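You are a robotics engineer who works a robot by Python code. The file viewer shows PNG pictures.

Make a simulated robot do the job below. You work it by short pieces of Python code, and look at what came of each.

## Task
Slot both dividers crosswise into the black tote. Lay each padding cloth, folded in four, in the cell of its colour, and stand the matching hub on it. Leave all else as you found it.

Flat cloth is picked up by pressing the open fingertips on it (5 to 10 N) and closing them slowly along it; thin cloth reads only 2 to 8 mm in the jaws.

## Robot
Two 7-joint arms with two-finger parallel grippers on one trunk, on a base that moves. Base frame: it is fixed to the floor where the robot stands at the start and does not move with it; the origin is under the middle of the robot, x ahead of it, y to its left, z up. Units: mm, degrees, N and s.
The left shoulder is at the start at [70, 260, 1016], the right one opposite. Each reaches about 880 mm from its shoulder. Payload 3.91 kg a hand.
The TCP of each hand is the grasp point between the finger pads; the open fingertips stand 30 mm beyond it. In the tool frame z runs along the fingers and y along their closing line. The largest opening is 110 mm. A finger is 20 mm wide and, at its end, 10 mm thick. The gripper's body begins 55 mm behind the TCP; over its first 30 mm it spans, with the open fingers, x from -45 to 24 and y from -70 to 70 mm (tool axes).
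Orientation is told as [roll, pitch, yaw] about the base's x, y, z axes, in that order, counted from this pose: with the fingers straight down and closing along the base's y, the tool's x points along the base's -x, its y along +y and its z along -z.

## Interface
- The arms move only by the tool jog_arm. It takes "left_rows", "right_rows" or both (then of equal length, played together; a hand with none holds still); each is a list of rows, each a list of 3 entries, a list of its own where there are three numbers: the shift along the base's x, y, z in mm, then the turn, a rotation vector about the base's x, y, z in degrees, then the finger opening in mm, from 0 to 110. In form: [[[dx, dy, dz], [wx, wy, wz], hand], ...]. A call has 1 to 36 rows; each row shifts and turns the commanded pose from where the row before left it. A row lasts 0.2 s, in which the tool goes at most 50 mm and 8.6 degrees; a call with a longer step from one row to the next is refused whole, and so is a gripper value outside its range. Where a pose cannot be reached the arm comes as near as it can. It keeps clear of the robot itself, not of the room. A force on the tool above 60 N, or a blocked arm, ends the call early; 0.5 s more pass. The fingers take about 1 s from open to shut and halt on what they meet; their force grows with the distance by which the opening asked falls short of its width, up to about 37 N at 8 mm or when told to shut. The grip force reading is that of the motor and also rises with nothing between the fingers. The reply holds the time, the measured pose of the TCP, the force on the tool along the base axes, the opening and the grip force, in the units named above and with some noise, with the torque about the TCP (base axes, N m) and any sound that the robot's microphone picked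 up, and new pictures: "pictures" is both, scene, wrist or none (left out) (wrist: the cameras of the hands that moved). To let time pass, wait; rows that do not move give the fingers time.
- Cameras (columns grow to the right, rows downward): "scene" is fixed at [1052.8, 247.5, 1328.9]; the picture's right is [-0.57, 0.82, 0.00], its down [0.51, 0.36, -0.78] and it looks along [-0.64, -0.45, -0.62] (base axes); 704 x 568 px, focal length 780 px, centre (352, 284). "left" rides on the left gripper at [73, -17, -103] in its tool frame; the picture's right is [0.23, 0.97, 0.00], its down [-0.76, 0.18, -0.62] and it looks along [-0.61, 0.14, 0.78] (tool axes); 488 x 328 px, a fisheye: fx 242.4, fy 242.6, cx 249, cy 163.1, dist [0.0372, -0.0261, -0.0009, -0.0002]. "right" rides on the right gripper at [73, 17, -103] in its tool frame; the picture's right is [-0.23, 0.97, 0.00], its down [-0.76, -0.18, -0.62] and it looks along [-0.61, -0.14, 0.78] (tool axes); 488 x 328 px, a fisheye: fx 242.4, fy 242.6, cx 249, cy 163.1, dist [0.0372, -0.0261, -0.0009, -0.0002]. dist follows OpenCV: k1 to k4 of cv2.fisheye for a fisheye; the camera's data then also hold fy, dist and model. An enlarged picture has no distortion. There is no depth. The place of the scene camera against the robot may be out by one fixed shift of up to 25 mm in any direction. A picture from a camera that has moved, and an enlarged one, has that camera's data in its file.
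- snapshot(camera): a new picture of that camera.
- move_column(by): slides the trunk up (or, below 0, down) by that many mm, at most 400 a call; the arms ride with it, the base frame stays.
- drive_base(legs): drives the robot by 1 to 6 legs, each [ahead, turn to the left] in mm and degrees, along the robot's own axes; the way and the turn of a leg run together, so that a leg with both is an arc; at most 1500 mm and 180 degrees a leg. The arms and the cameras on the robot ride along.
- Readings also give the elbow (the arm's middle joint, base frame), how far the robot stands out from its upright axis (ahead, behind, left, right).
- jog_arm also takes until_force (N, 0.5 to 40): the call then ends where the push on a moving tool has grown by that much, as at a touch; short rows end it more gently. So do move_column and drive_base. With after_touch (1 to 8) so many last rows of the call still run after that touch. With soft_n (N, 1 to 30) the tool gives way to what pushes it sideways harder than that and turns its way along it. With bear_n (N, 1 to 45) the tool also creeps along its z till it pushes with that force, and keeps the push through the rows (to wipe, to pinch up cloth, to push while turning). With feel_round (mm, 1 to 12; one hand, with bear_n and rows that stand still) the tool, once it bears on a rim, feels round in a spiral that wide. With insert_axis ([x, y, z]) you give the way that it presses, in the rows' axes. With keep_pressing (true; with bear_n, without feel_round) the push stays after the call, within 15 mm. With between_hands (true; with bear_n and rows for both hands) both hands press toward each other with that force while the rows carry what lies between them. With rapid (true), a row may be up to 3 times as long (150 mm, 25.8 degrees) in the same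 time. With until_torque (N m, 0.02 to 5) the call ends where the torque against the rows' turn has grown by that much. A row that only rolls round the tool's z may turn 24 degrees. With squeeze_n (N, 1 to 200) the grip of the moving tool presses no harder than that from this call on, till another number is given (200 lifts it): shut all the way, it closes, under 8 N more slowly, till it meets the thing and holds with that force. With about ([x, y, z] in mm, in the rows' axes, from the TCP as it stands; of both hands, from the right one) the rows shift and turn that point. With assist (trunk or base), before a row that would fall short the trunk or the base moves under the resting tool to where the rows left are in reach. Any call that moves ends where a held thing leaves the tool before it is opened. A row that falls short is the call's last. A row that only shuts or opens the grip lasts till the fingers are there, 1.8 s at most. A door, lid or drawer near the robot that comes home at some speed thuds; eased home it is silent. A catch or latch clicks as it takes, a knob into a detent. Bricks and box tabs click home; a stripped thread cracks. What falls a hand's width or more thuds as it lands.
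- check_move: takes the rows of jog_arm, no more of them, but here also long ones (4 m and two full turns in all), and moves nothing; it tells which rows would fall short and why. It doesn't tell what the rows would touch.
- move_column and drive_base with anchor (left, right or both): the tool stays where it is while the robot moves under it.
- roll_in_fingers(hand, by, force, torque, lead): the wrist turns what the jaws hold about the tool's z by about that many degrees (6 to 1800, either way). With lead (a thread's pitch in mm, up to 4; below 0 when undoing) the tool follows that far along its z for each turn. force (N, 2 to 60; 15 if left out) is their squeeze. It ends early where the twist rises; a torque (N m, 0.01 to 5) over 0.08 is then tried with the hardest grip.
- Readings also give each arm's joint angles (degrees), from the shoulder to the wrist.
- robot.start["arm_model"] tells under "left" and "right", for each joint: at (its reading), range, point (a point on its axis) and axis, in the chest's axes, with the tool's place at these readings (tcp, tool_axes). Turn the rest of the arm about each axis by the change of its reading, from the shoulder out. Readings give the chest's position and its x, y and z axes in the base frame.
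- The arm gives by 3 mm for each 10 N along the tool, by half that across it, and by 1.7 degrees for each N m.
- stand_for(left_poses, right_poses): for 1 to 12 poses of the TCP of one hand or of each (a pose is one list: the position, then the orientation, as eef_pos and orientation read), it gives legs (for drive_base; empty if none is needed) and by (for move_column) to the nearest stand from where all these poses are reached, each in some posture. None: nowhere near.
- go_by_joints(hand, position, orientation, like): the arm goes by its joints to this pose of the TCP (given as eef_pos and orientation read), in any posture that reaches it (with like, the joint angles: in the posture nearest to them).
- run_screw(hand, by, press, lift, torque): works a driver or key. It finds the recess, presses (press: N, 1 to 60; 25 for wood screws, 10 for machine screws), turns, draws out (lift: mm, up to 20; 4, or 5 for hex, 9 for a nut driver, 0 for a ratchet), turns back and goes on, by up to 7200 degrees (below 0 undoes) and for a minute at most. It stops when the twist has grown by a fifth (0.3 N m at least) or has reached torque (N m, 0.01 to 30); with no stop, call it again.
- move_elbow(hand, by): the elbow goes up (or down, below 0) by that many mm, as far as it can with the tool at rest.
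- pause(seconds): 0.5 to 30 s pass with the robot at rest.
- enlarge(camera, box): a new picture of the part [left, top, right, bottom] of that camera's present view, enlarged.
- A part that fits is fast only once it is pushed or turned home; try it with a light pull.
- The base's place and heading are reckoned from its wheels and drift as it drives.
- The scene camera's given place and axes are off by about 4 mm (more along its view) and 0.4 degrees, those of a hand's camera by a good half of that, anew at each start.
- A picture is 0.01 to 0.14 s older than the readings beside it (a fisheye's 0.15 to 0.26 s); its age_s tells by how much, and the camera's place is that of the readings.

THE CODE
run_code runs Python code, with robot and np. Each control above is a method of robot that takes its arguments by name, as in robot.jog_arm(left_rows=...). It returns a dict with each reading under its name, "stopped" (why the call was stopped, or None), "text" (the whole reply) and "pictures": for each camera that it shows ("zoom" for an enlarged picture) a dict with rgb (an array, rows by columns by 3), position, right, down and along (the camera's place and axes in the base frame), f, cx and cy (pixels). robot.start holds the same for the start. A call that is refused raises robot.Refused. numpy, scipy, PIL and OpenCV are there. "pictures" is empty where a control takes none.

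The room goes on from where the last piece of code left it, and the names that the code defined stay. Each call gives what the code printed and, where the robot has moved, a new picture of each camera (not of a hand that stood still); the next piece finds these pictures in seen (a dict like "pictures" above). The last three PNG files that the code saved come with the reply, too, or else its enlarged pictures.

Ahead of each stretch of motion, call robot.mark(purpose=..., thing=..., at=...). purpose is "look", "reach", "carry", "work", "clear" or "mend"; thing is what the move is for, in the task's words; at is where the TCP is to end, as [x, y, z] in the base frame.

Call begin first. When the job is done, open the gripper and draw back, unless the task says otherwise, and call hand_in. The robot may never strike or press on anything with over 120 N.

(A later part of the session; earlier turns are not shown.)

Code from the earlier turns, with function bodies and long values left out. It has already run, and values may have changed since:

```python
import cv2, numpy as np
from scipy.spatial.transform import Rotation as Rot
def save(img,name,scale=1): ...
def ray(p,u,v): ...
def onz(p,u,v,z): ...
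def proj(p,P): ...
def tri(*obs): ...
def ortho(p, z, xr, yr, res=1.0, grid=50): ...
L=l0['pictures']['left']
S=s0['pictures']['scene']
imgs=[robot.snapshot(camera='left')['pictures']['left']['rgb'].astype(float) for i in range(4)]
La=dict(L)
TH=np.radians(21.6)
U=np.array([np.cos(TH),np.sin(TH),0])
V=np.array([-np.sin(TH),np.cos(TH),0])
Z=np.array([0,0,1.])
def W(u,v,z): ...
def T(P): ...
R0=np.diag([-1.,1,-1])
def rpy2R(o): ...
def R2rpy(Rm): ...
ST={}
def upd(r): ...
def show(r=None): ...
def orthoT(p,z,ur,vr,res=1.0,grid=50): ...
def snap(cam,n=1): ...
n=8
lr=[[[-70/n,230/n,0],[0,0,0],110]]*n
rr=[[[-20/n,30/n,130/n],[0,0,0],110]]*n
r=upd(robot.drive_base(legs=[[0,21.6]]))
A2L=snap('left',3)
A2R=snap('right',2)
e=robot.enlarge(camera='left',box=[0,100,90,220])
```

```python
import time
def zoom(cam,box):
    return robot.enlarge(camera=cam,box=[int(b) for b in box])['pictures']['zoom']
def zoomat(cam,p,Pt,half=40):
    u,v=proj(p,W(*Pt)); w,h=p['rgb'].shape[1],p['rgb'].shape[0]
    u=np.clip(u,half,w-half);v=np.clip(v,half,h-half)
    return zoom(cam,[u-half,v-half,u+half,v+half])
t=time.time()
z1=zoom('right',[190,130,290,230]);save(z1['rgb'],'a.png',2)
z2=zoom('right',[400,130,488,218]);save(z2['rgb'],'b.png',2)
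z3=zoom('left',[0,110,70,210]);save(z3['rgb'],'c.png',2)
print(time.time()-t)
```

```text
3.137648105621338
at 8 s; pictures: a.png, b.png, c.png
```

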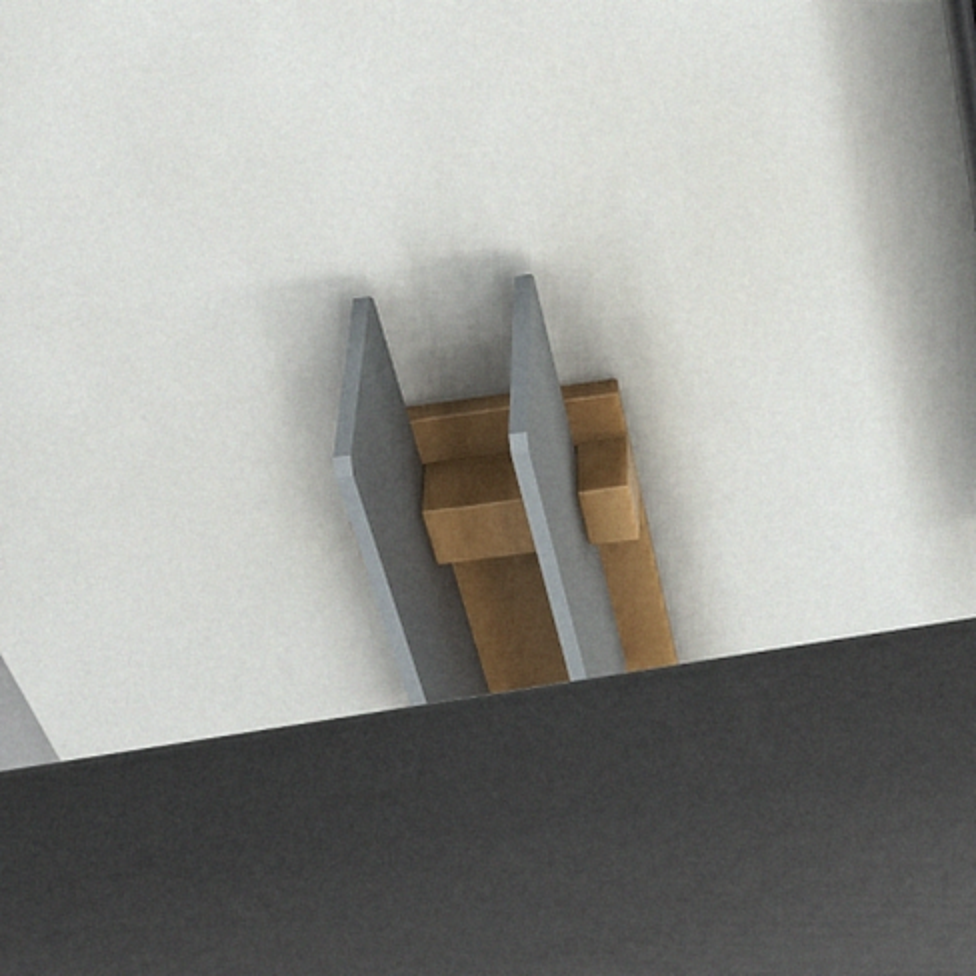

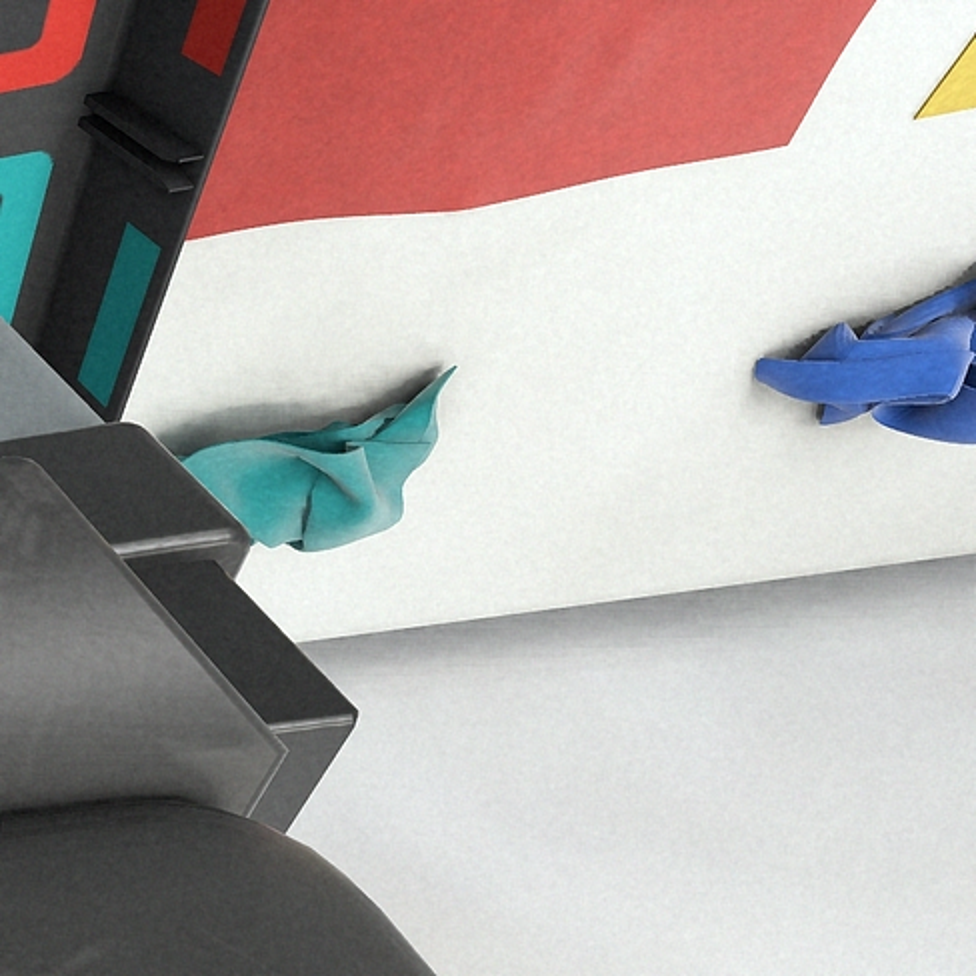

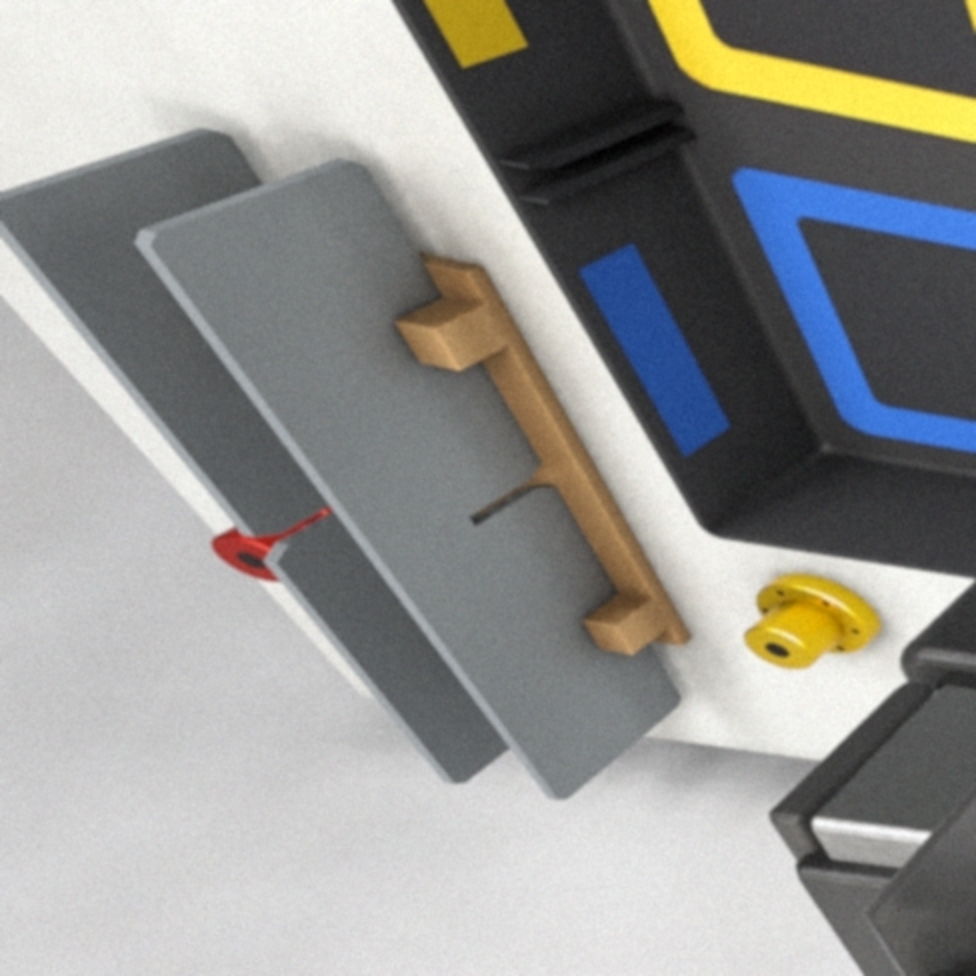

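```python
AM=robot.start['arm_model']
def rotm(ax,th):
    ax=np.asarray(ax,float);ax=ax/np.linalg.norm(ax)
    K=np.array([[0,-ax[2],ax[1]],[ax[2],0,-ax[0]],[-ax[1],ax[0],0]])
    return np.eye(3)+np.sin(th)*K+(1-np.cos(th))*K@K
def fk(h,q,full=False):
    m=AM[h];Rm=np.eye(3);t=np.zeros(3);pts=[];axs=[]
    for i in range(7):
        p=np.array(m['point'][i]);a=np.array(m['axis'][i])
        pts.append(Rm@p+t);axs.append(Rm@a)
        Ri=rotm(a,np.radians(q[i]-m['at'][i]))
        t=t+Rm@(p-Ri@p);Rm=Rm@Ri
    P=Rm@np.array(m['tcp'])+t;Rt=Rm@np.array(m['tool_axes']).T
    return (P,Rt,np.array(pts),np.array(axs)) if full else (P,Rt)
for h in('left','right'):
    P,Rt,pts,axs=fk(h,ST[h+'_joint angles'],True)
    C=np.array(ST['chest axes']).T
    print(C@P+ST['chest position'],ST[h+'_eef_pos'],np.linalg.norm(pts[3]-pts[1]),np.linalg.norm(pts[5]-pts[3]),np.linalg.norm(P-pts[5]))
def ik(h,P,Rt,q0,it=60,margin=3):
    q=np.array(q0,float);rg=np.array(AM[h]['range']);lo=rg[:,0]+margin;hi=rg[:,1]-margin
    for k in range(it):
        p,r,pts,axs=fk(h,q,True)
        e=np.r_[P-p,Rot.from_matrix(Rt@r.T).as_rotvec()*300]
        if np.linalg.norm(e)<0.5:break
        J=np.vstack([np.cross(axs,p-pts).T,axs.T*300])
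        act=np.ones(7)
        for _ in range(3):
            Ja=J*act;dq=np.degrees(Ja.T@np.linalg.solve(Ja@Ja.T+100*np.eye(6),e))
            bad=((q<=lo+1e-6)&(dq<0))|((q>=hi-1e-6)&(dq>0))
            if not bad.any():break
            act[bad]=0
        dq*=min(1,20/max(abs(dq).max(),1e-9))
        q=np.clip(q+dq,lo,hi)
    return q,np.linalg.norm(e)
# reach map, fingers down, chest frame
for dz in(-150,-250,-350):
  for yaw in(0,90,-90):
    print('dz',dz,'yaw',yaw)
    for x in range(800,150,-100):
        s=''
        for y in range(400,-800,-100):
            q,e=ik('right',np.array([x,y,dz]),rpy2R([0,0,yaw]),ST['right_joint angles'],40)
            s+=' #' if e<1 else ' .'
        print(x,s)
```

```text
[ 373.6  526.9 1244.2] [373.8, 526.9, 1243.7] 379.5836047256431 263.28476539805325 190.00002631659038
[ 602.3  -65.7 1252.9] [602.8, -65.8, 1252.9] 379.6971131501921 263.29595301353123 190.00002633301514
dz -150 yaw 0
800  . . . . . . . . . . . .
700  . . . . . . . . . . . .
600  . . . . # # # # # # . .
500  . . . . . . # # # # # .
400  . . . . . . . . # . . .
300  . . . . . . . . . . . .
200  . . . . . . . . . . . .
dz -150 yaw 90
800  . . . . . . . . . . . .
700  . . . . . . . . . . . .
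600  . . . . # # # # # # . .
500  . . . # # # # # # # # .
400  . . . # # # # # # . . .
300  . . . # # . . . . . . .
200  . . . . . . . . . . . .
dz -150 yaw -90
800  . . . . . . . . . . . .
700  . . . . . . . . . . . .
600  . . . . . . . . . . . .
500  . . . . . . . . . . . .
400  . . . . . . . . . . . .
300  . . . . . . . . . . . .
200  . . . . . . . . . . . .
dz -250 yaw 0
800  . . . . . . . . . . . .
700  . . . . . . # # . . . .
600  . . . . # # # # # # # .
500  . . . . . . # # # # # #
400  . . . . . . . . # # # #
300  . . . . . . . . . . . .
200  . . . . . . . . . . . #
dz -250 yaw 90
800  . . . . . . . . . . . .
700  . . . . . . # # . . . .
600  . . . . # # # # # # # .
500  . . . # # # # # # # # #
400  . . . # # # # # # # # #
300  . . . # # . . . . . . .
200  . . . . . . . . . . # #
dz -250 yaw -90
800  . . . . . . . . . . . .
700  . . . . . . . . . . . .
600  . . . . . . . . . . # .
500  . . . . . . . . . . . #
400  . . . . . . . . . . . .
300  . . . . . . . . . . . .
200  . . . . . . . . . . . .
dz -350 yaw 0
800  . . . . . . . . . . . .
700  . . . . . . # # . . . .
600  . . . . # # # # # # # .
500  . . . # . . # # # # # #
400  . . . . . . . # # # # #
300  . . . . . . . . # # # #
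200  . . . . . . . . . # # #
dz -350 yaw 90
800  . . . . . . . . . . . .
700  . . . . . . # # . . . .
600  . . . . # # # # # # # .
500  . . . # # # # # # # # #
400  . . . # # # # # # # # #
300  . . . . # # . . # # # #
200  . . . . . . . . . # # #
dz -350 yaw -90
800  . . . . . . . . . . . .
700  . . . . . # # # # . . .
600  . . . . . . . . . . . .
500  . . . . . . . . . . . #
400  . . . . . . . . . . . #
300  . . . . . . . . . . . .
200  . . . . . . . . . . . #
at 8 s; pictures: none, as the robot has not moved
```

```python
def fkv(h,Q):
    m=AM[h];N=len(Q);Rm=np.tile(np.eye(3),(N,1,1));t=np.zeros((N,3));pts=[];axs=[]
    for i in range(7):
        p=np.array(m['point'][i]);a=np.array(m['axis'][i]);a=a/np.linalg.norm(a)
        pts.append(Rm@p+t);axs.append(Rm@a)
        th=np.radians(Q[:,i]-m['at'][i])[:,None,None]
        K=np.array([[0,-a[2],a[1]],[a[2],0,-a[0]],[-a[1],a[0],0]])
        Ri=np.eye(3)+np.sin(th)*K+(1-np.cos(th))*(K@K)
        t=t+np.einsum('nij,nj->ni',Rm,p-Ri@p);Rm=Rm@Ri
    return Rm@np.array(m['tcp'])+t,Rm@np.array(m['tool_axes']).T,np.stack(pts,1),np.stack(axs,1)
def ikv(h,P,Rt,Q0,it=60,margin=3):
    Q=np.array(Q0,float);rg=np.array(AM[h]['range']);lo=rg[:,0]+margin;hi=rg[:,1]-margin
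    Q=np.clip(Q,lo,hi)
    for k in range(it):
        p,r,pts,axs=fkv(h,Q)
        e=np.c_[P-p,Rot.from_matrix(Rt@r.transpose(0,2,1)).as_rotvec()*300]
        J=np.concatenate([np.cross(axs,p[:,None]-pts),axs*300],2).transpose(0,2,1)
        act=np.ones((len(Q),7))
        for _ in range(2):
            Ja=J*act[:,None]
            dq=np.degrees(np.einsum('nji,nj->ni',Ja,np.linalg.solve(Ja@Ja.transpose(0,2,1)+100*np.eye(6),e[...,None])[...,0]))
            bad=((Q<=lo+1e-6)&(dq<0))|((Q>=hi-1e-6)&(dq>0));act[bad]=0
        dq*=np.minimum(1,20/np.maximum(abs(dq).max(1),1e-9))[:,None]
        Q=np.clip(Q+dq,lo,hi)
    return Q,np.linalg.norm(e,axis=1)
rng=np.random.default_rng(0)
def allsol(h,P,Rt,n=200,margin=3):
    rg=np.array(AM[h]['range']);Q0=rng.uniform(rg[:,0],rg[:,1],(n,7))
    Q,e=ikv(h,np.tile(P,(n,1)),np.tile(Rt,(n,1,1)),Q0,60,margin)
    return Q[e<1]
t=time.time()
for P in([500,-200,-350],[400,-100,-350],[600,-250,-200]):
    Q=allsol('right',np.array(P,float),rpy2R([0,0,0]))
    Q=Q[np.argsort(Q[:,0])]
    print(P,len(Q))
    el=fkv('right',Q)[2][:,3]
    for q,e in list(zip(Q,el))[::max(1,len(Q)//14)]: print(q.round(),e.round())
print(time.time()-t)
```

```text
[500, -200, -350] 27
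[ 84.  28. -97. 101. -81.  -7. 162.] [ 415. -413.  -42.]
[ 84.  28. -98. 101. -81.  -7. 162.] [ 415. -413.  -42.]
[ 84.  28. -98. 101. -80.  -7. 162.] [ 415. -413.  -41.]
[ 84.  28. -98. 101. -80.  -7. 162.] [ 415. -413.  -40.]
[ 84.  28. -98. 101. -80.  -7. 162.] [ 415. -413.  -40.]
[ 84.  28. -98. 101. -80.  -7. 162.] [ 415. -413.  -40.]
[ 84.  28. -99. 101. -80.  -7. 162.] [ 415. -413.  -39.]
[ 84.  28. -99. 101. -80.  -7. 162.] [ 415. -413.  -39.]
[  85.   28. -100.  101.  -79.   -7.  163.] [ 416. -412.  -36.]
[  85.   28. -100.  101.  -79.   -7.  163.] [ 416. -412.  -35.]
[  85.   28. -100.  101.  -79.   -7.  163.] [ 416. -412.  -35.]
[  85.   28. -100.  101.  -78.   -6.  163.] [ 416. -412.  -33.]
[  85.   28. -100.  101.  -78.   -6.  163.] [ 416. -412.  -33.]
[  86.   28. -101.  101.  -78.   -6.  163.] [ 416. -412.  -32.]
[  86.   28. -101.  101.  -78.   -6.  163.] [ 417. -411.  -30.]
[  88.   28. -105.  102.  -75.   -5.  164.] [ 418. -409.  -19.]
[  88.   28. -105.  102.  -75.   -5.  164.] [ 418. -409.  -19.]
[  88.   28. -105.  102.  -75.   -5.  164.] [ 418. -409.  -19.]
[  89.   27. -106.  102.  -74.   -4.  164.] [ 419. -408.  -15.]
[  91.   27. -109.  102.  -71.   -3.  165.] [ 420. -406.   -7.]
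[  91.   27. -109.  102.  -71.   -3.  165.] [ 420. -406.   -6.]
[  92.   27. -112.  103.  -69.   -3.  165.] [ 421. -403.    2.]
[  94.   26. -116.  103.  -66.   -1.  166.] [ 423. -399.   13.]
[  97.   24. -121.  103.  -61.    0.  167.] [ 425. -391.   30.]
[  99.   24. -123.  104.  -59.    1.  168.] [ 426. -388.   36.]
[ 100.   22. -127.  104.  -56.    2.  169.] [ 427. -382.   46.]
[ 100.   22. -127.  104.  -56.    2.  169.] [ 427. -381.   46.]
[400, -100, -350] 24
[  84.   15. -102.  118.  -81.  -11. -167.] [ 441. -326.  -42.]
[  85.   15. -102.  118.  -81.  -11. -167.] [ 442. -325.  -41.]
[  85.   14. -102.  118.  -80.  -11. -167.] [ 442. -325.  -40.]
[  85.   14. -102.  118.  -80.  -11. -167.] [ 442. -325.  -40.]
[  85.   14. -103.  118.  -80.  -10. -167.] [ 442. -325.  -38.]
[  85.   14. -103.  118.  -80.  -10. -167.] [ 442. -325.  -37.]
[  85.   14. -103.  118.  -80.  -10. -167.] [ 442. -325.  -37.]
[  92.   12. -112.  118.  -70.   -9. -166.] [ 446. -314.   -1.]
[  98.   10. -121.  119.  -60.   -7. -165.] [ 446. -296.   35.]
[  98.    9. -122.  119.  -59.   -7. -164.] [ 446. -294.   38.]
[ 103.    6. -130.  119.  -50.   -5. -163.] [ 443. -273.   68.]
[ 105.    4. -132.  119.  -47.   -5. -162.] [ 441. -264.   78.]
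[ 106.    3. -134.  120.  -45.   -5. -162.] [ 440. -259.   84.]
[ 111.   -2. -142.  120.  -34.   -4. -160.] [ 432. -228.  110.]
[ 111.   -2. -142.  120.  -34.   -4. -160.] [ 431. -227.  111.]
[ 111.   -3. -143.  120.  -33.   -4. -160.] [ 430. -223.  114.]
[ 111.   -3. -144.  120.  -33.   -4. -160.] [ 430. -223.  114.]
[ 111.   -3. -144.  120.  -33.   -4. -160.] [ 430. -222.  114.]
[ 111.   -3. -144.  120.  -33.   -4. -160.] [ 430. -222.  115.]
[ 112.   -3. -144.  120.  -32.   -4. -160.] [ 429. -220.  115.]
[ 112.   -3. -144.  120.  -32.   -4. -160.] [ 429. -220.  116.]
[ 112.   -3. -144.  120.  -32.   -4. -160.] [ 429. -220.  116.]
[ 112.   -3. -144.  120.  -32.   -4. -160.] [ 429. -220.  116.]
[ 112.   -3. -144.  120.  -32.   -4. -160.] [ 429. -220.  116.]
[600, -250, -200] 46
[ 106.   25. -109.   80.  -81.   17.  143.] [ 413. -396.   90.]
[ 106.   25. -109.   80.  -81.   17.  143.] [ 413. -396.   90.]
[ 106.   25. -109.   80.  -81.   17.  143.] [ 413. -396.   90.]
[ 106.   25. -109.   80.  -81.   17.  143.] [ 413. -396.   90.]
[ 106.   25. -109.   80.  -81.   17.  143.] [ 413. -396.   90.]
[ 107.   25. -110.   80.  -80.   17.  144.] [ 412. -395.   94.]
[ 109.   25. -114.   81.  -77.   19.  145.] [ 411. -393.  102.]
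[ 114.   23. -125.   83.  -68.   24.  149.] [ 406. -383.  128.]
[ 119.   20. -136.   86.  -56.   29.  154.] [ 400. -366.  155.]
[ 121.  -20.  142.   87.   51.   31. -154.] [ 393. -151.  166.]
[ 121.  -20.  143.   87.   50.   31. -154.] [ 393. -151.  166.]
[ 121.  -19.  143.   87.   50.   31. -155.] [ 393. -152.  167.]
[ 121.  -19.  143.   87.   50.   32. -155.] [ 393. -152.  168.]
[ 122.  -19.  144.   87.   49.   32. -155.] [ 393. -154.  169.]
[ 122.   17. -144.   87.  -47.   32.  158.] [ 396. -352.  172.]
[ 122.   17. -144.   87.  -47.   32.  158.] [ 396. -352.  172.]
0.4264564514160156
at 8 s; pictures: none, as the robot has not moved
```

```python
def reachmap(h,dz,Rt,xs=np.arange(800,100,-50),ys=np.arange(400,-850,-50),margin=3):
    X,Y=np.meshgrid(xs,ys,indexing='ij');P=np.c_[X.ravel(),Y.ravel(),np.full(X.size,dz)].astype(float)
    ok=np.zeros(len(P),bool)
    for q0 in([100,25,-120,95,-60,10,0],[100,25,-120,95,-60,10,100],[60,50,-90,90,-70,0,-60],[110,0,-140,110,-30,0,0]):
        Q,e=ikv(h,P,np.tile(Rt,(len(P),1,1)),np.tile(q0,(len(P),1)),50,margin);ok|=e<1
    ok=ok.reshape(X.shape)
    print('    '+''.join('%-4d'%(y/100) if y%100==0 else '' for y in ys))
    for i,x in enumerate(xs): print(x,''.join(' #' if o else ' .' for o in ok[i]))
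for dz in(0,-100,-200,-300,-400,-500):
    print('dz',dz);reachmap('right',dz,rpy2R([0,0,150]))
```

```text
dz 0
    4   3   2   1   0   -1  -2  -3  -4  -5  -6  -7  -8  
800  . . . . . . . . . . . . . . . . . . . . . . . . .
750  . . . . . . . . . . . . . . . . . . . . . . . . .
700  . . . . . . . . . . . . . . . . . . . . . . . . .
650  . . . . . . . . . . . . . . . . . . . . . . . . .
600  . . . . . . . . # # # # # # # # . . . . . . . . .
550  . . . . . . . # # # # # # # # # # . . . . . . . .
500  . . . . . . . # # # # # # # # # # . . . . . . . .
450  . . . . . . # # # # # # # # # # # . . . . . . . .
400  . . . . . . # # # # # # # # # # # . . . . . . . .
350  . . . . . # # # # # # # # # # # . . . . . . . # #
300  . . . . . # # # # # # # # . # # . . . . . . . # #
250  . . . . . # # # # # # . . . . . . . . . . . # # #
200  . . . . . # # # # # . . . . . . . . . . . . # # #
150  . . . . . # # # # . . . . . . . . . . . . # # # #
dz -100
    4   3   2   1   0   -1  -2  -3  -4  -5  -6  -7  -8  
800  . . . . . . . . . . . . . . . . . . . . . . . . .
750  . . . . . . . . . . . . . . . . . . . . . . . . .
700  . . . . . . . . . . . . . . . . . . . . . . . . .
650  . . . . . . . . . # # # # # # # # . . . . . . . .
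600  . . . . . . . . # # # # # # # # # # # . . . . . .
550  . . . . . . . # # # # # # # # # # # # # . . . . .
500  . . . . . . # # # # # # # # # # # # # . . . . . .
450  . . . . . . # # # # # # # # # # # # . . . . . . .
400  . . . . . . # # # # # # # # # # # # . . . . . # #
350  . . . . . . # # # # # # # . . # # . . . . . # # #
300  . . . . . . # # # # # . . . . . . . . . . # # # #
250  . . . . . . # # # . . . . . . . . . . . . # # # #
200  . . . . . . # # # . . . . . . . . . . # # # # # #
150  . . . . . . . # . . . . . . . . . . . # # # # # #
dz -200
    4   3   2   1   0   -1  -2  -3  -4  -5  -6  -7  -8  
800  . . . . . . . . . . . . . . . . . . . . . . . . .
750  . . . . . . . . . . . . . . . . . . . . . . . . .
700  . . . . . . . . . . . . # # # . . . . . . . . . .
650  . . . . . . . . # # # # # # # # # # # . . . . . .
600  . . . . . . . # # # # # # # # # # # # # # . . . .
550  . . . . . . . # # # # # # # # # # # # # # # . . .
500  . . . . . . # # # # # # # # # # # # # # # # # . .
450  . . . . . . # # # # # # # # # # # # # # # # # # .
400  . . . . . . # # # # # # # # # # # # # . . # # . .
350  . . . . . . # # # # # # . . . . # # . . . # # # #
300  . . . . . . # # # # . . . . . . . . . . # # # # #
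250  . . . . . . . # # . . . . . . . . . # # # # # # #
200  . . . . . . . . . . . . . . . . . . . # # # # # #
150  . . . . . . . . . . . . . . . . . . . # # # # # #
dz -300
    4   3   2   1   0   -1  -2  -3  -4  -5  -6  -7  -8  
800  . . . . . . . . . . . . . . . . . . . . . . . . .
750  . . . . . . . . . . . . . . . . . . . . . . . . .
700  . . . . . . . . . . . # # # # # . . . . . . . . .
650  . . . . . . . . # # # # # # # # # # # . . . . . .
600  . . . . . . . # # # # # # # # # # # # # # . . . .
550  . . . . . . . # # # # # # # # # # # # # # # . . .
500  . . . . . . # # # # # # # # # # # # # # # # # . .
450  . . . . . . # # # # # # # # # # # # # # # # # # .
400  . . . . . . # # # # # # # # # # # # # # # # # # #
350  . . . . . . # # # # # # # # # # # # # # # # # # #
300  . . . . . . # # # # # . . . . . . # # # # # # # #
250  . . . . . . . # # # . . . . . . . . # # # # # # #
200  . . . . . . . . . . . . . . . . . . # # # # # # #
150  . . . . . . . . . . . . . . . . . . . # # # # # #
dz -400
    4   3   2   1   0   -1  -2  -3  -4  -5  -6  -7  -8  
800  . . . . . . . . . . . . . . . . . . . . . . . . .
750  . . . . . . . . . . . . . . . . . . . . . . . . .
700  . . . . . . . . . . . . . . . . . . . . . . . . .
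650  . . . . . . . . . # # # # # # # # # # . . . . . .
600  . . . . . . . . # # # # # # # # # # # # # . . . .
550  . . . . . . . # # # # # # # # # # # # # # # . . .
500  . . . . . . # # # # # # # # # # # # # # # # # . .
450  . . . . . . # # # # # # # # # # # # # # # # # # .
400  . . . . . . # # # # # # # # # # # # # # # # # # #
350  . . . . . . # # # # # # # # # # # # # # # # # # #
300  . . . . . . # # # # # # # # # # # # # # # # # # #
250  . . . . . . . # # # # # . . . . # # # # # # # # #
200  . . . . . . . . # # . . . . . . . # # # # # # # #
150  . . . . . . . . . . . . . . . . . . # # # # # # #
dz -500
    4   3   2   1   0   -1  -2  -3  -4  -5  -6  -7  -8  
800  . . . . . . . . . . . . . . . . . . . . . . . . .
750  . . . . . . . . . . . . . . . . . . . . . . . . .
700  . . . . . . . . . . . . . . . . . . . . . . . . .
650  . . . . . . . . . . . # # # # # # . . . . . . . .
600  . . . . . . . . . # # # # # # # # # # . . . . . .
550  . . . . . . . # # # # # # # # # # # # # # . . . .
500  . . . . . . . # # # # # # # # # # # # # # # . . .
450  . . . . . . # # # # # # # # # # # # # # # # # . .
400  . . . . . . # # # # # # # # # # # # # # # # # # .
350  . . . . . . # # # # # # # # # # # # # # # # # # #
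300  . . . . . . # # # # # # # # # # # # # # # # # # #
250  . . . . . . # # # # # # # # # # # # # # # # # # #
200  . . . . . . . # # # # # # # # # # # # # # # # # #
150  . . . . # . . . # # # # # # # # # # # # # # # # #
at 8 s; pictures: none, as the robot has not moved
```

```python
S2=snap('scene')
for z in(200,250,300,350,400):
    print(z,T(onz(S2,508,362,z)),T(onz(S2,628,385,z)),T(onz(S2,440,373,z)),T(onz(S2,530,316,z)),T(onz(S2,697,410,z)))
def mosaic(cam,p,z,ur,vr,res=1.0,tile=300,grid=50,raw=False):
    # stitched top view from enlarged pictures
    H=len(np.arange(ur[1],ur[0],-res));Wd=len(np.arange(vr[1],vr[0],-res))
    out=orthoT(p,z,ur,vr,res,0)
    us=np.arange(ur[1],ur[0],-res); vs=np.arange(vr[1],vr[0],-res)
    n=int(tile/res)
    for i in range(0,H,n):
        for j in range(0,Wd,n):
            A,B=np.meshgrid(us[i:i+n],vs[j:j+n],indexing='ij');P=A[...,None]*U+B[...,None]*V+z*Z
            uv=proj(p,P);h,w=p['rgb'].shape[:2]
            l,t_,r_,b=max(0,uv[...,0].min()-2),max(0,uv[...,1].min()-2),min(w,uv[...,0].max()+3),min(h,uv[...,1].max()+3)
            if r_-l<8 or b-t_<8: continue
            try: zp=zoom(cam,[l,t_,r_,b])
            except Exception as ex: print(ex);continue
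            uv=proj(zp,P).astype(np.float32);hh,ww=zp['rgb'].shape[:2]
            im=cv2.remap(np.ascontiguousarray(zp['rgb']),uv[...,0],uv[...,1],cv2.INTER_LINEAR)
            m=(uv[...,0]>0)&(uv[...,0]<ww-1)&(uv[...,1]>0)&(uv[...,1]<hh-1)
            out[i:i+n,j:j+n][m]=im[m]
    if raw: return out
    return addgrid(out,ur,vr,res,grid)
def addgrid(im,ur,vr,res,grid):
    im=im.copy()
    for x in np.arange(np.ceil(ur[0]/grid)*grid,ur[1],grid):
        r=int(round((ur[1]-x)/res)); cv2.line(im,(0,r),(8,r),(255,0,255),1); cv2.putText(im,str(int(x)),(9,r+4),0,0.4,(255,0,255),1)
        for y in np.arange(np.ceil(vr[0]/grid)*grid,vr[1],grid):
            c=int(round((vr[1]-y)/res)); cv2.circle(im,(c,r),1,(255,0,255),-1)
    for y in np.arange(np.ceil(vr[0]/grid)*grid,vr[1],grid):
        c=int(round((vr[1]-y)/res)); cv2.line(im,(c,0),(c,8),(255,0,255),1); cv2.putText(im,str(int(y)),(c-12,20),0,0.4,(255,0,255),1)
    return im
mR=mosaic('right',A2R,806,(570,1070),(-600,200),0.6,270);save(mR,'a.png')
mL=mosaic('left',A2L,806,(570,1070),(-300,900),0.9,300);save(mL,'b.png')
zs=zoom('scene',[560,385,660,485]);save(zs['rgb'],'c.png',1.5);print(zs['rgb'].shape,zs['f'],zs['cx'],zs['cy'])
```

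```text
200 [-141.1 -113.5  200. ] [-130.2  125.8  200. ] [ -76.6 -245.8  200. ] [-299.8  -77.5  200. ] [-91.5 253.3 200. ]
250 [ -87.4 -115.4  250. ] [-77.  113.3 250. ] [ -25.8 -241.9  250. ] [-239.1  -81.1  250. ] [-40.  235.1 250. ]
300 [ -33.8 -117.4  300. ] [-23.8 100.7 300. ] [  25. -238.  300.] [-178.5  -84.6  300. ] [ 11.4 216.9 300. ]
350 [  19.8 -119.3  350. ] [ 29.3  88.2 350. ] [  75.8 -234.1  350. ] [-117.8  -88.1  350. ] [ 62.8 198.7 350. ]
400 [  73.5 -121.3  400. ] [ 82.5  75.6 400. ] [ 126.6 -230.2  400. ] [-57.1 -91.7 400. ] [114.3 180.5 400. ]
(568, 704, 3) 4432.0 -1113.4 -573.7
at 8 s; pictures: a.png, b.png, c.png
```

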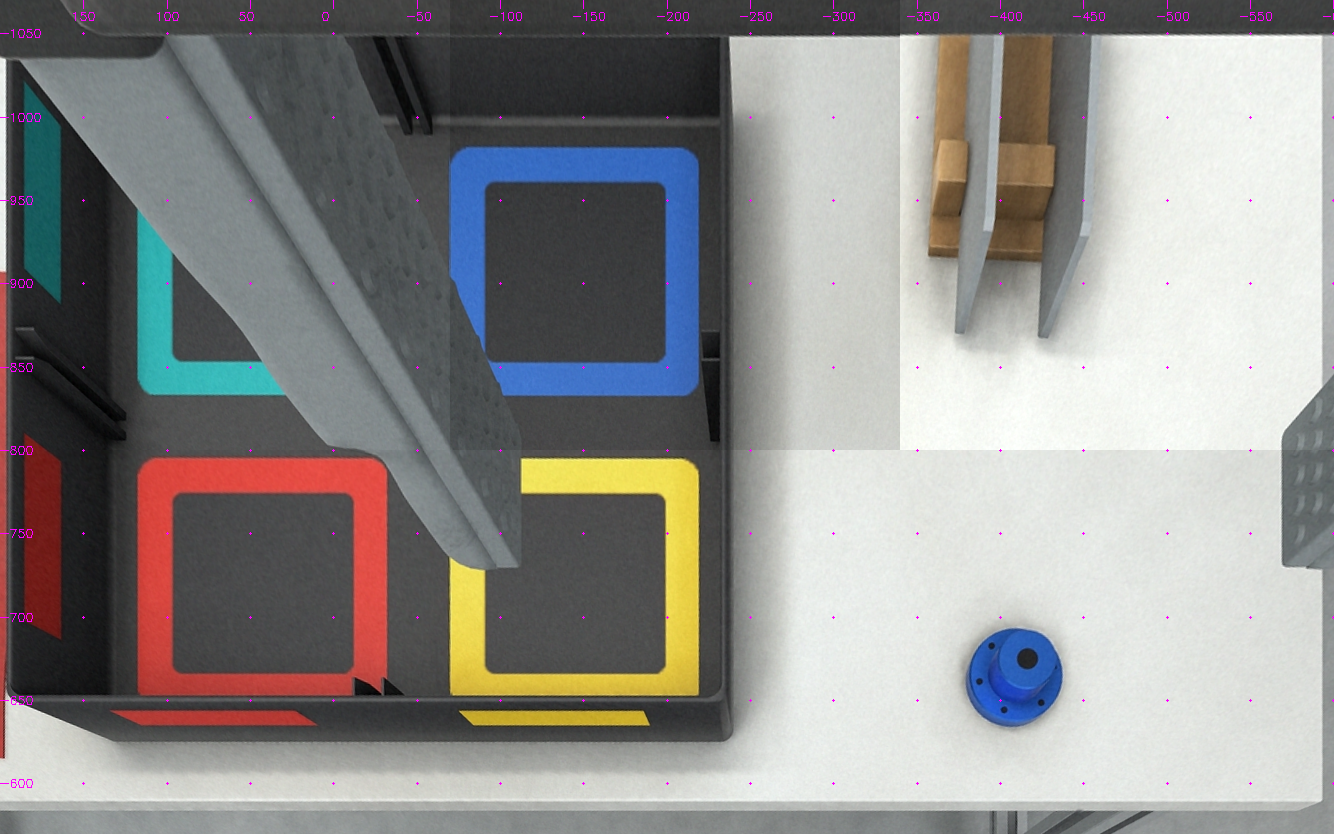

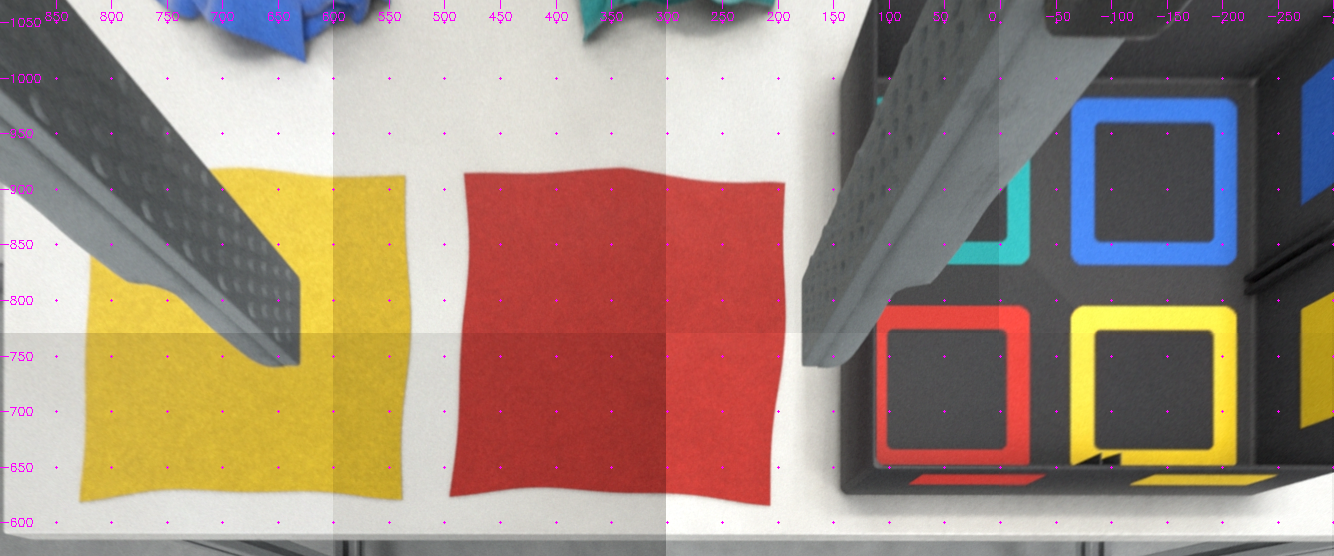

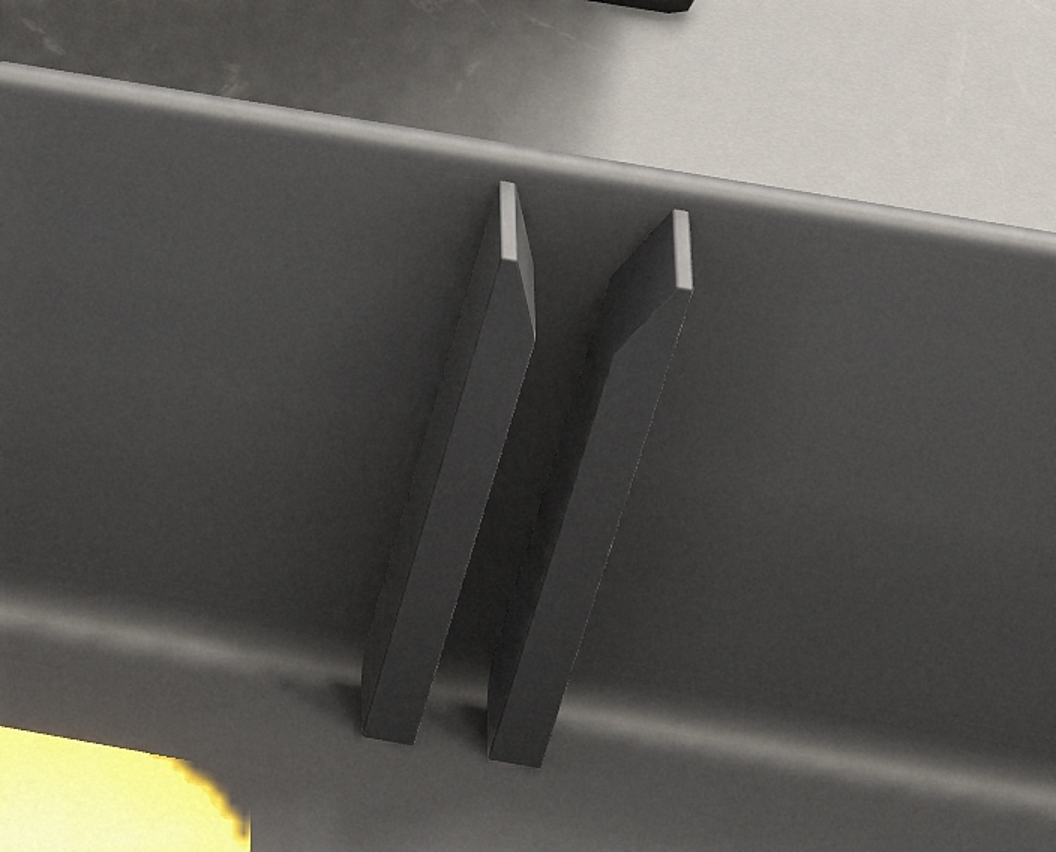

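```python
from scipy.interpolate import CubicSpline, PchipInterpolator
RT=Rot.from_euler('z',TH).as_matrix()
def ori(yaw,tilt=0,tdir=0):
    # table-frame yaw; fingers lean by tilt toward the table-frame direction tdir (deg)
    ax=np.array([np.sin(np.radians(tdir)),-np.cos(np.radians(tdir)),0])
    return RT@rotm(ax,np.radians(tilt))@rotm([0,0,1],np.radians(yaw))@R0
def pose(h): return T(ST[h+'_eef_pos']),rpy2R(ST[h+'_orientation'])
GR={'left':110,'right':110}
def dense(h,wps,start=None,m=400):
    # wps: list of (posT,R or None,width or None); returns a dense smooth path
    p0,r0=start if start is not None else pose(h)
    Ps=[np.array(p0,float)];Rs=[r0];Ws=[GR[h]]
    for w in wps:
        w=list(w)+[None]*(3-len(w))
        Ps.append(np.array(w[0],float) if w[0] is not None else Ps[-1]);Rs.append(w[1] if w[1] is not None else Rs[-1]);Ws.append(w[2] if w[2] is not None else Ws[-1])
    return np.array(Ps),Rs,np.array(Ws,float)
def plan(spec,step=35,astep=7.5,nmin=2,start=None):
    D={h:dense(h,w,None if start is None else start.get(h)) for h,w in spec.items()}
    K=len(next(iter(D.values()))[0]);seg=np.full(K-1,0.05)
    for h,(Ps,Rs,Ws) in D.items():
        for i in range(K-1):
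            a=np.degrees(Rot.from_matrix(Rs[i+1]@Rs[i].T).magnitude())
            seg[i]=max(seg[i],np.linalg.norm(Ps[i+1]-Ps[i])/step,a/astep)
    s=np.r_[0,np.cumsum(seg)]
    def build(n):
        w=np.ones(n)
        if n>=5: w[0]=w[-1]=0.45;w[1]=w[-2]=0.85
        elif n>=3: w[0]=w[-1]=0.7
        ts=np.r_[0,np.cumsum(w)]/w.sum()*s[-1];out={}
        for h,(Ps,Rs,Ws) in D.items():
            P=PchipInterpolator(s,Ps)(ts) if K>2 else Ps[0]+np.outer(ts/s[-1],Ps[1]-Ps[0])
            RR=[]
            for t in ts:
                i=min(np.searchsorted(s,t,side='right')-1,K-2);f=(t-s[i])/seg[i]
                RR.append(Rot.from_rotvec(Rot.from_matrix(Rs[i+1]@Rs[i].T).as_rotvec()*f).as_matrix()@Rs[i])
            ww=np.interp(ts,s,Ws)
            out[h+'_rows']=[[[float(x) for x in RT@(P[k+1]-P[k])],[float(x) for x in np.degrees(Rot.from_matrix(RR[k+1]@RR[k].T).as_rotvec())],float(np.clip(ww[k+1],0,110))] for k in range(n)]
        return out
    n=max(nmin,int(np.ceil(s[-1])))
    while True:
        out=build(n)
        if all(np.linalg.norm(r[0])<=min(49.5,step*1.3) and np.linalg.norm(r[1])<=min(8.55,astep*1.3) for rows in out.values() for r in rows): return out
        n+=1
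def chk(spec,**k):
    rows=plan(spec,**k);n=len(next(iter(rows.values())))
    if n>36:
        rows={kk:[[list(np.sum([x[0] for x in v[i:i+2]],0)),list(np.sum([x[1] for x in v[i:i+2]],0)),v[i][2]] for i in range(0,n,2)] for kk,v in rows.items()}
    print(n,'rows:',robot.check_move(**rows)['text'])
def run(rows,quiet=False,**kw):
    n=len(next(iter(rows.values())))
    for i in range(0,n,36):
        r=upd(robot.jog_arm(**{k:v[i:i+36] for k,v in rows.items()},**kw))
        for k,v in rows.items(): GR[k[:-5]]=v[i:i+36][-1][2]
        if r['stopped']: break
    if not quiet: show(r)
    return r
def go(spec,step=35,astep=7.5,nmin=2,quiet=False,**kw): return run(plan(spec,step,astep,nmin),quiet,**kw)
def mark(purpose,thing,atT): robot.mark(purpose=purpose,thing=thing,at=[float(x) for x in W(*atT)])
# first triangulation of the dividers from the two hand cameras
print(T(tri((z1,517/2,433/2),(z3,140/2,236/2))[0]),T(tri((z1,525/2,275/2),(z3,340/2,160/2))[0]),T(tri((z1,363/2,297/2),(z3,200/2,130/2))[0]))
spec={'right':[((560,-360,1170),ori(90),60),((600,-430,1080),ori(180),40)]}
chk(spec)
```

```text
[ 868.  -375.2  882.4] [ 867.3 -374.1  810. ] [ 864.2 -423.9  810.7]
24 rows: every row is in reach
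at 8 s; pictures: scene
```

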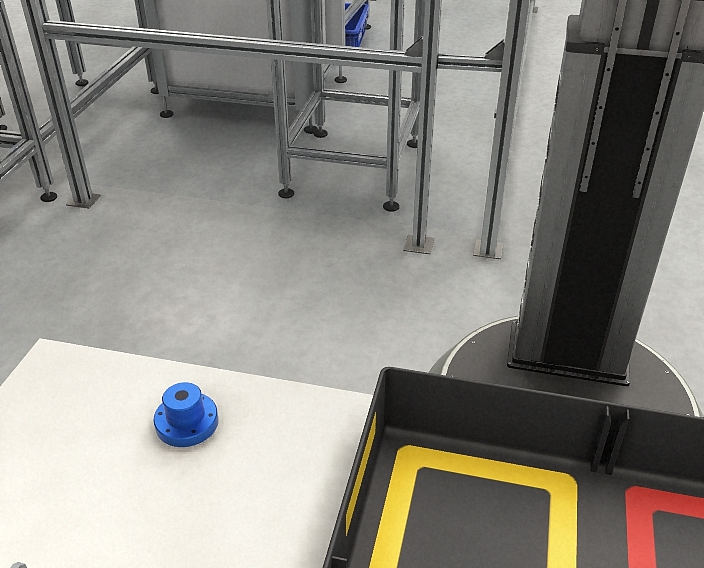

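```python
spec={'right':[((570,-360,1170),ori(90),70),((600,-420,1090),ori(180),40)],
      'left':[((490,320,1180),ori(-45,10,-90),110),((430,290,1100),ori(-90,22,-90),110)]}
chk(spec)
mark('reach','divider with the notch up',(1040,-420,1090))
r=go(spec)
B1R=snap('right');B1L=snap('left')
r=upd(robot.drive_base(legs=[[440,0]]));show(r)
B2R=snap('right',2);B2L=snap('left',2)
save(B2L['rgb'],'a.png',2);save(B2R['rgb'],'b.png',2)
```

```text
24 rows: every row is in reach
left T [ 430.4  290.  1100.1] rpy [-0.2, -21.8, -68.2] w 110.0 gf 0.1 F [0.4, -0.4, 0.4] J [132.7, 55.7, -121.7, 123.5, -59.2, 30.1, 72.6]
right T [ 599.8 -418.7 1090.6] rpy [-0.1, -0.3, -158.2] w 41.1 gf 0.0 F [-0.1, 0.0, 0.3] J [125.4, 32.7, -140.0, 73.5, -70.9, 36.2, -56.1]
base T [-4.7  0. ] 21.9 chest z 1216.2 t 13.6
left T [ 874.4  295.  1098.6] rpy [-0.4, -21.8, -67.9] w 110.0 gf 0.1 F [-0.1, 1.0, -0.4] J [132.6, 55.7, -121.8, 123.4, -59.3, 30.2, 72.5]
right T [1046.  -413.3 1089. ] rpy [-0.1, -0.5, -158.1] w 41.1 gf 0.0 F [0.2, 0.0, 0.0] J [125.4, 32.7, -140.0, 73.4, -71.0, 36.3, -56.2]
base T [438.7   0.6] 22.4 chest z 1216.2 t 16.1
at 16 s; pictures: scene, right, left, a.png, b.png
```

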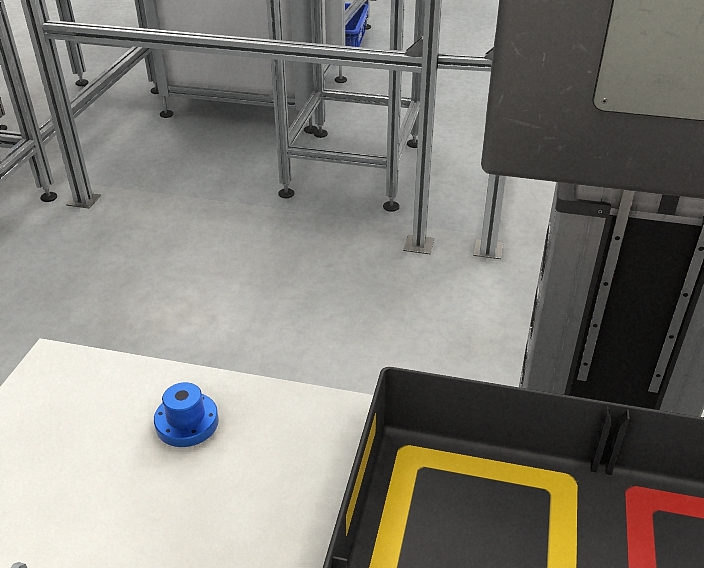

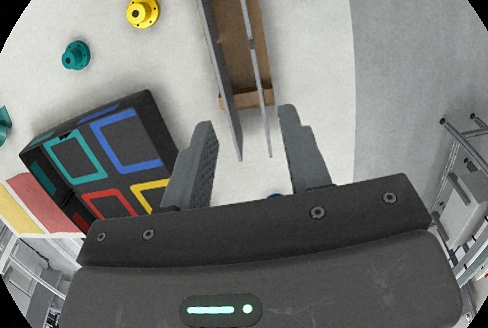

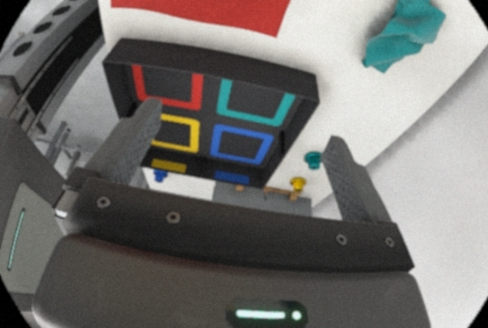

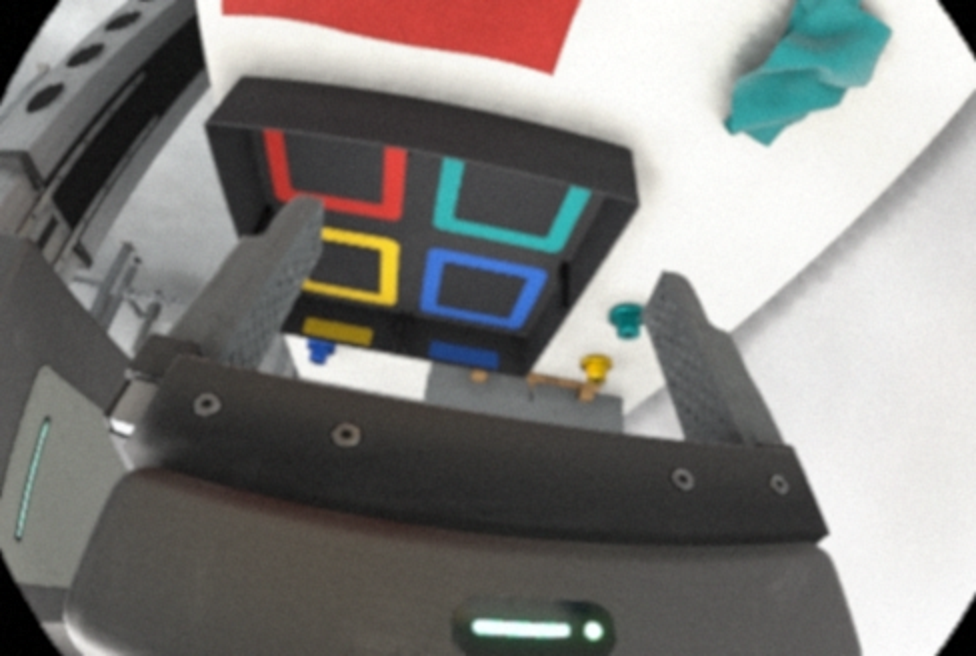

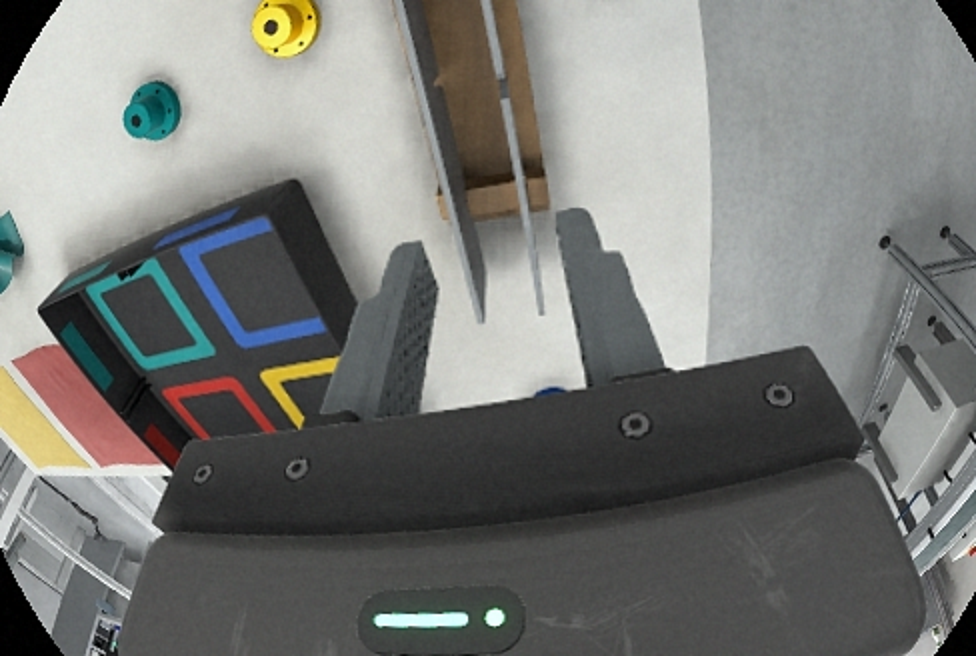

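```python
np.set_printoptions(precision=2,suppress=True)
for i in range(3):
    p=snap('right');print(p['position'],p['along']*1000,p['right']*1000)
mB2R=mosaic('right',B2R,806,(600,1160),(-300,200),0.5,190,raw=True);save(addgrid(mB2R,(600,1160),(-300,200),0.5,50),'a.png')
mB2L=mosaic('left',B2L,806,(600,1160),(-300,200),0.5,190,raw=True);save(addgrid(mB2L,(600,1160),(-300,200),0.5,50),'b.png')
mD=mosaic('right',B2R,884,(840,1140),(-480,-330),0.25,150,raw=True);save(addgrid(mD,(840,1140),(-480,-330),0.25,20),'c.png')
```

```text
[1200.    12.6 1191.6] [-622.8  -95.  -776.6] [ 152.  -988.4   -1.1]
[1200.    12.6 1191.6] [-622.8  -95.  -776.6] [ 152.  -988.4   -1.1]
[1200.    12.6 1191.6] [-622.8  -95.  -776.6] [ 152.  -988.4   -1.1]
at 16 s; pictures: a.png, b.png, c.png
```

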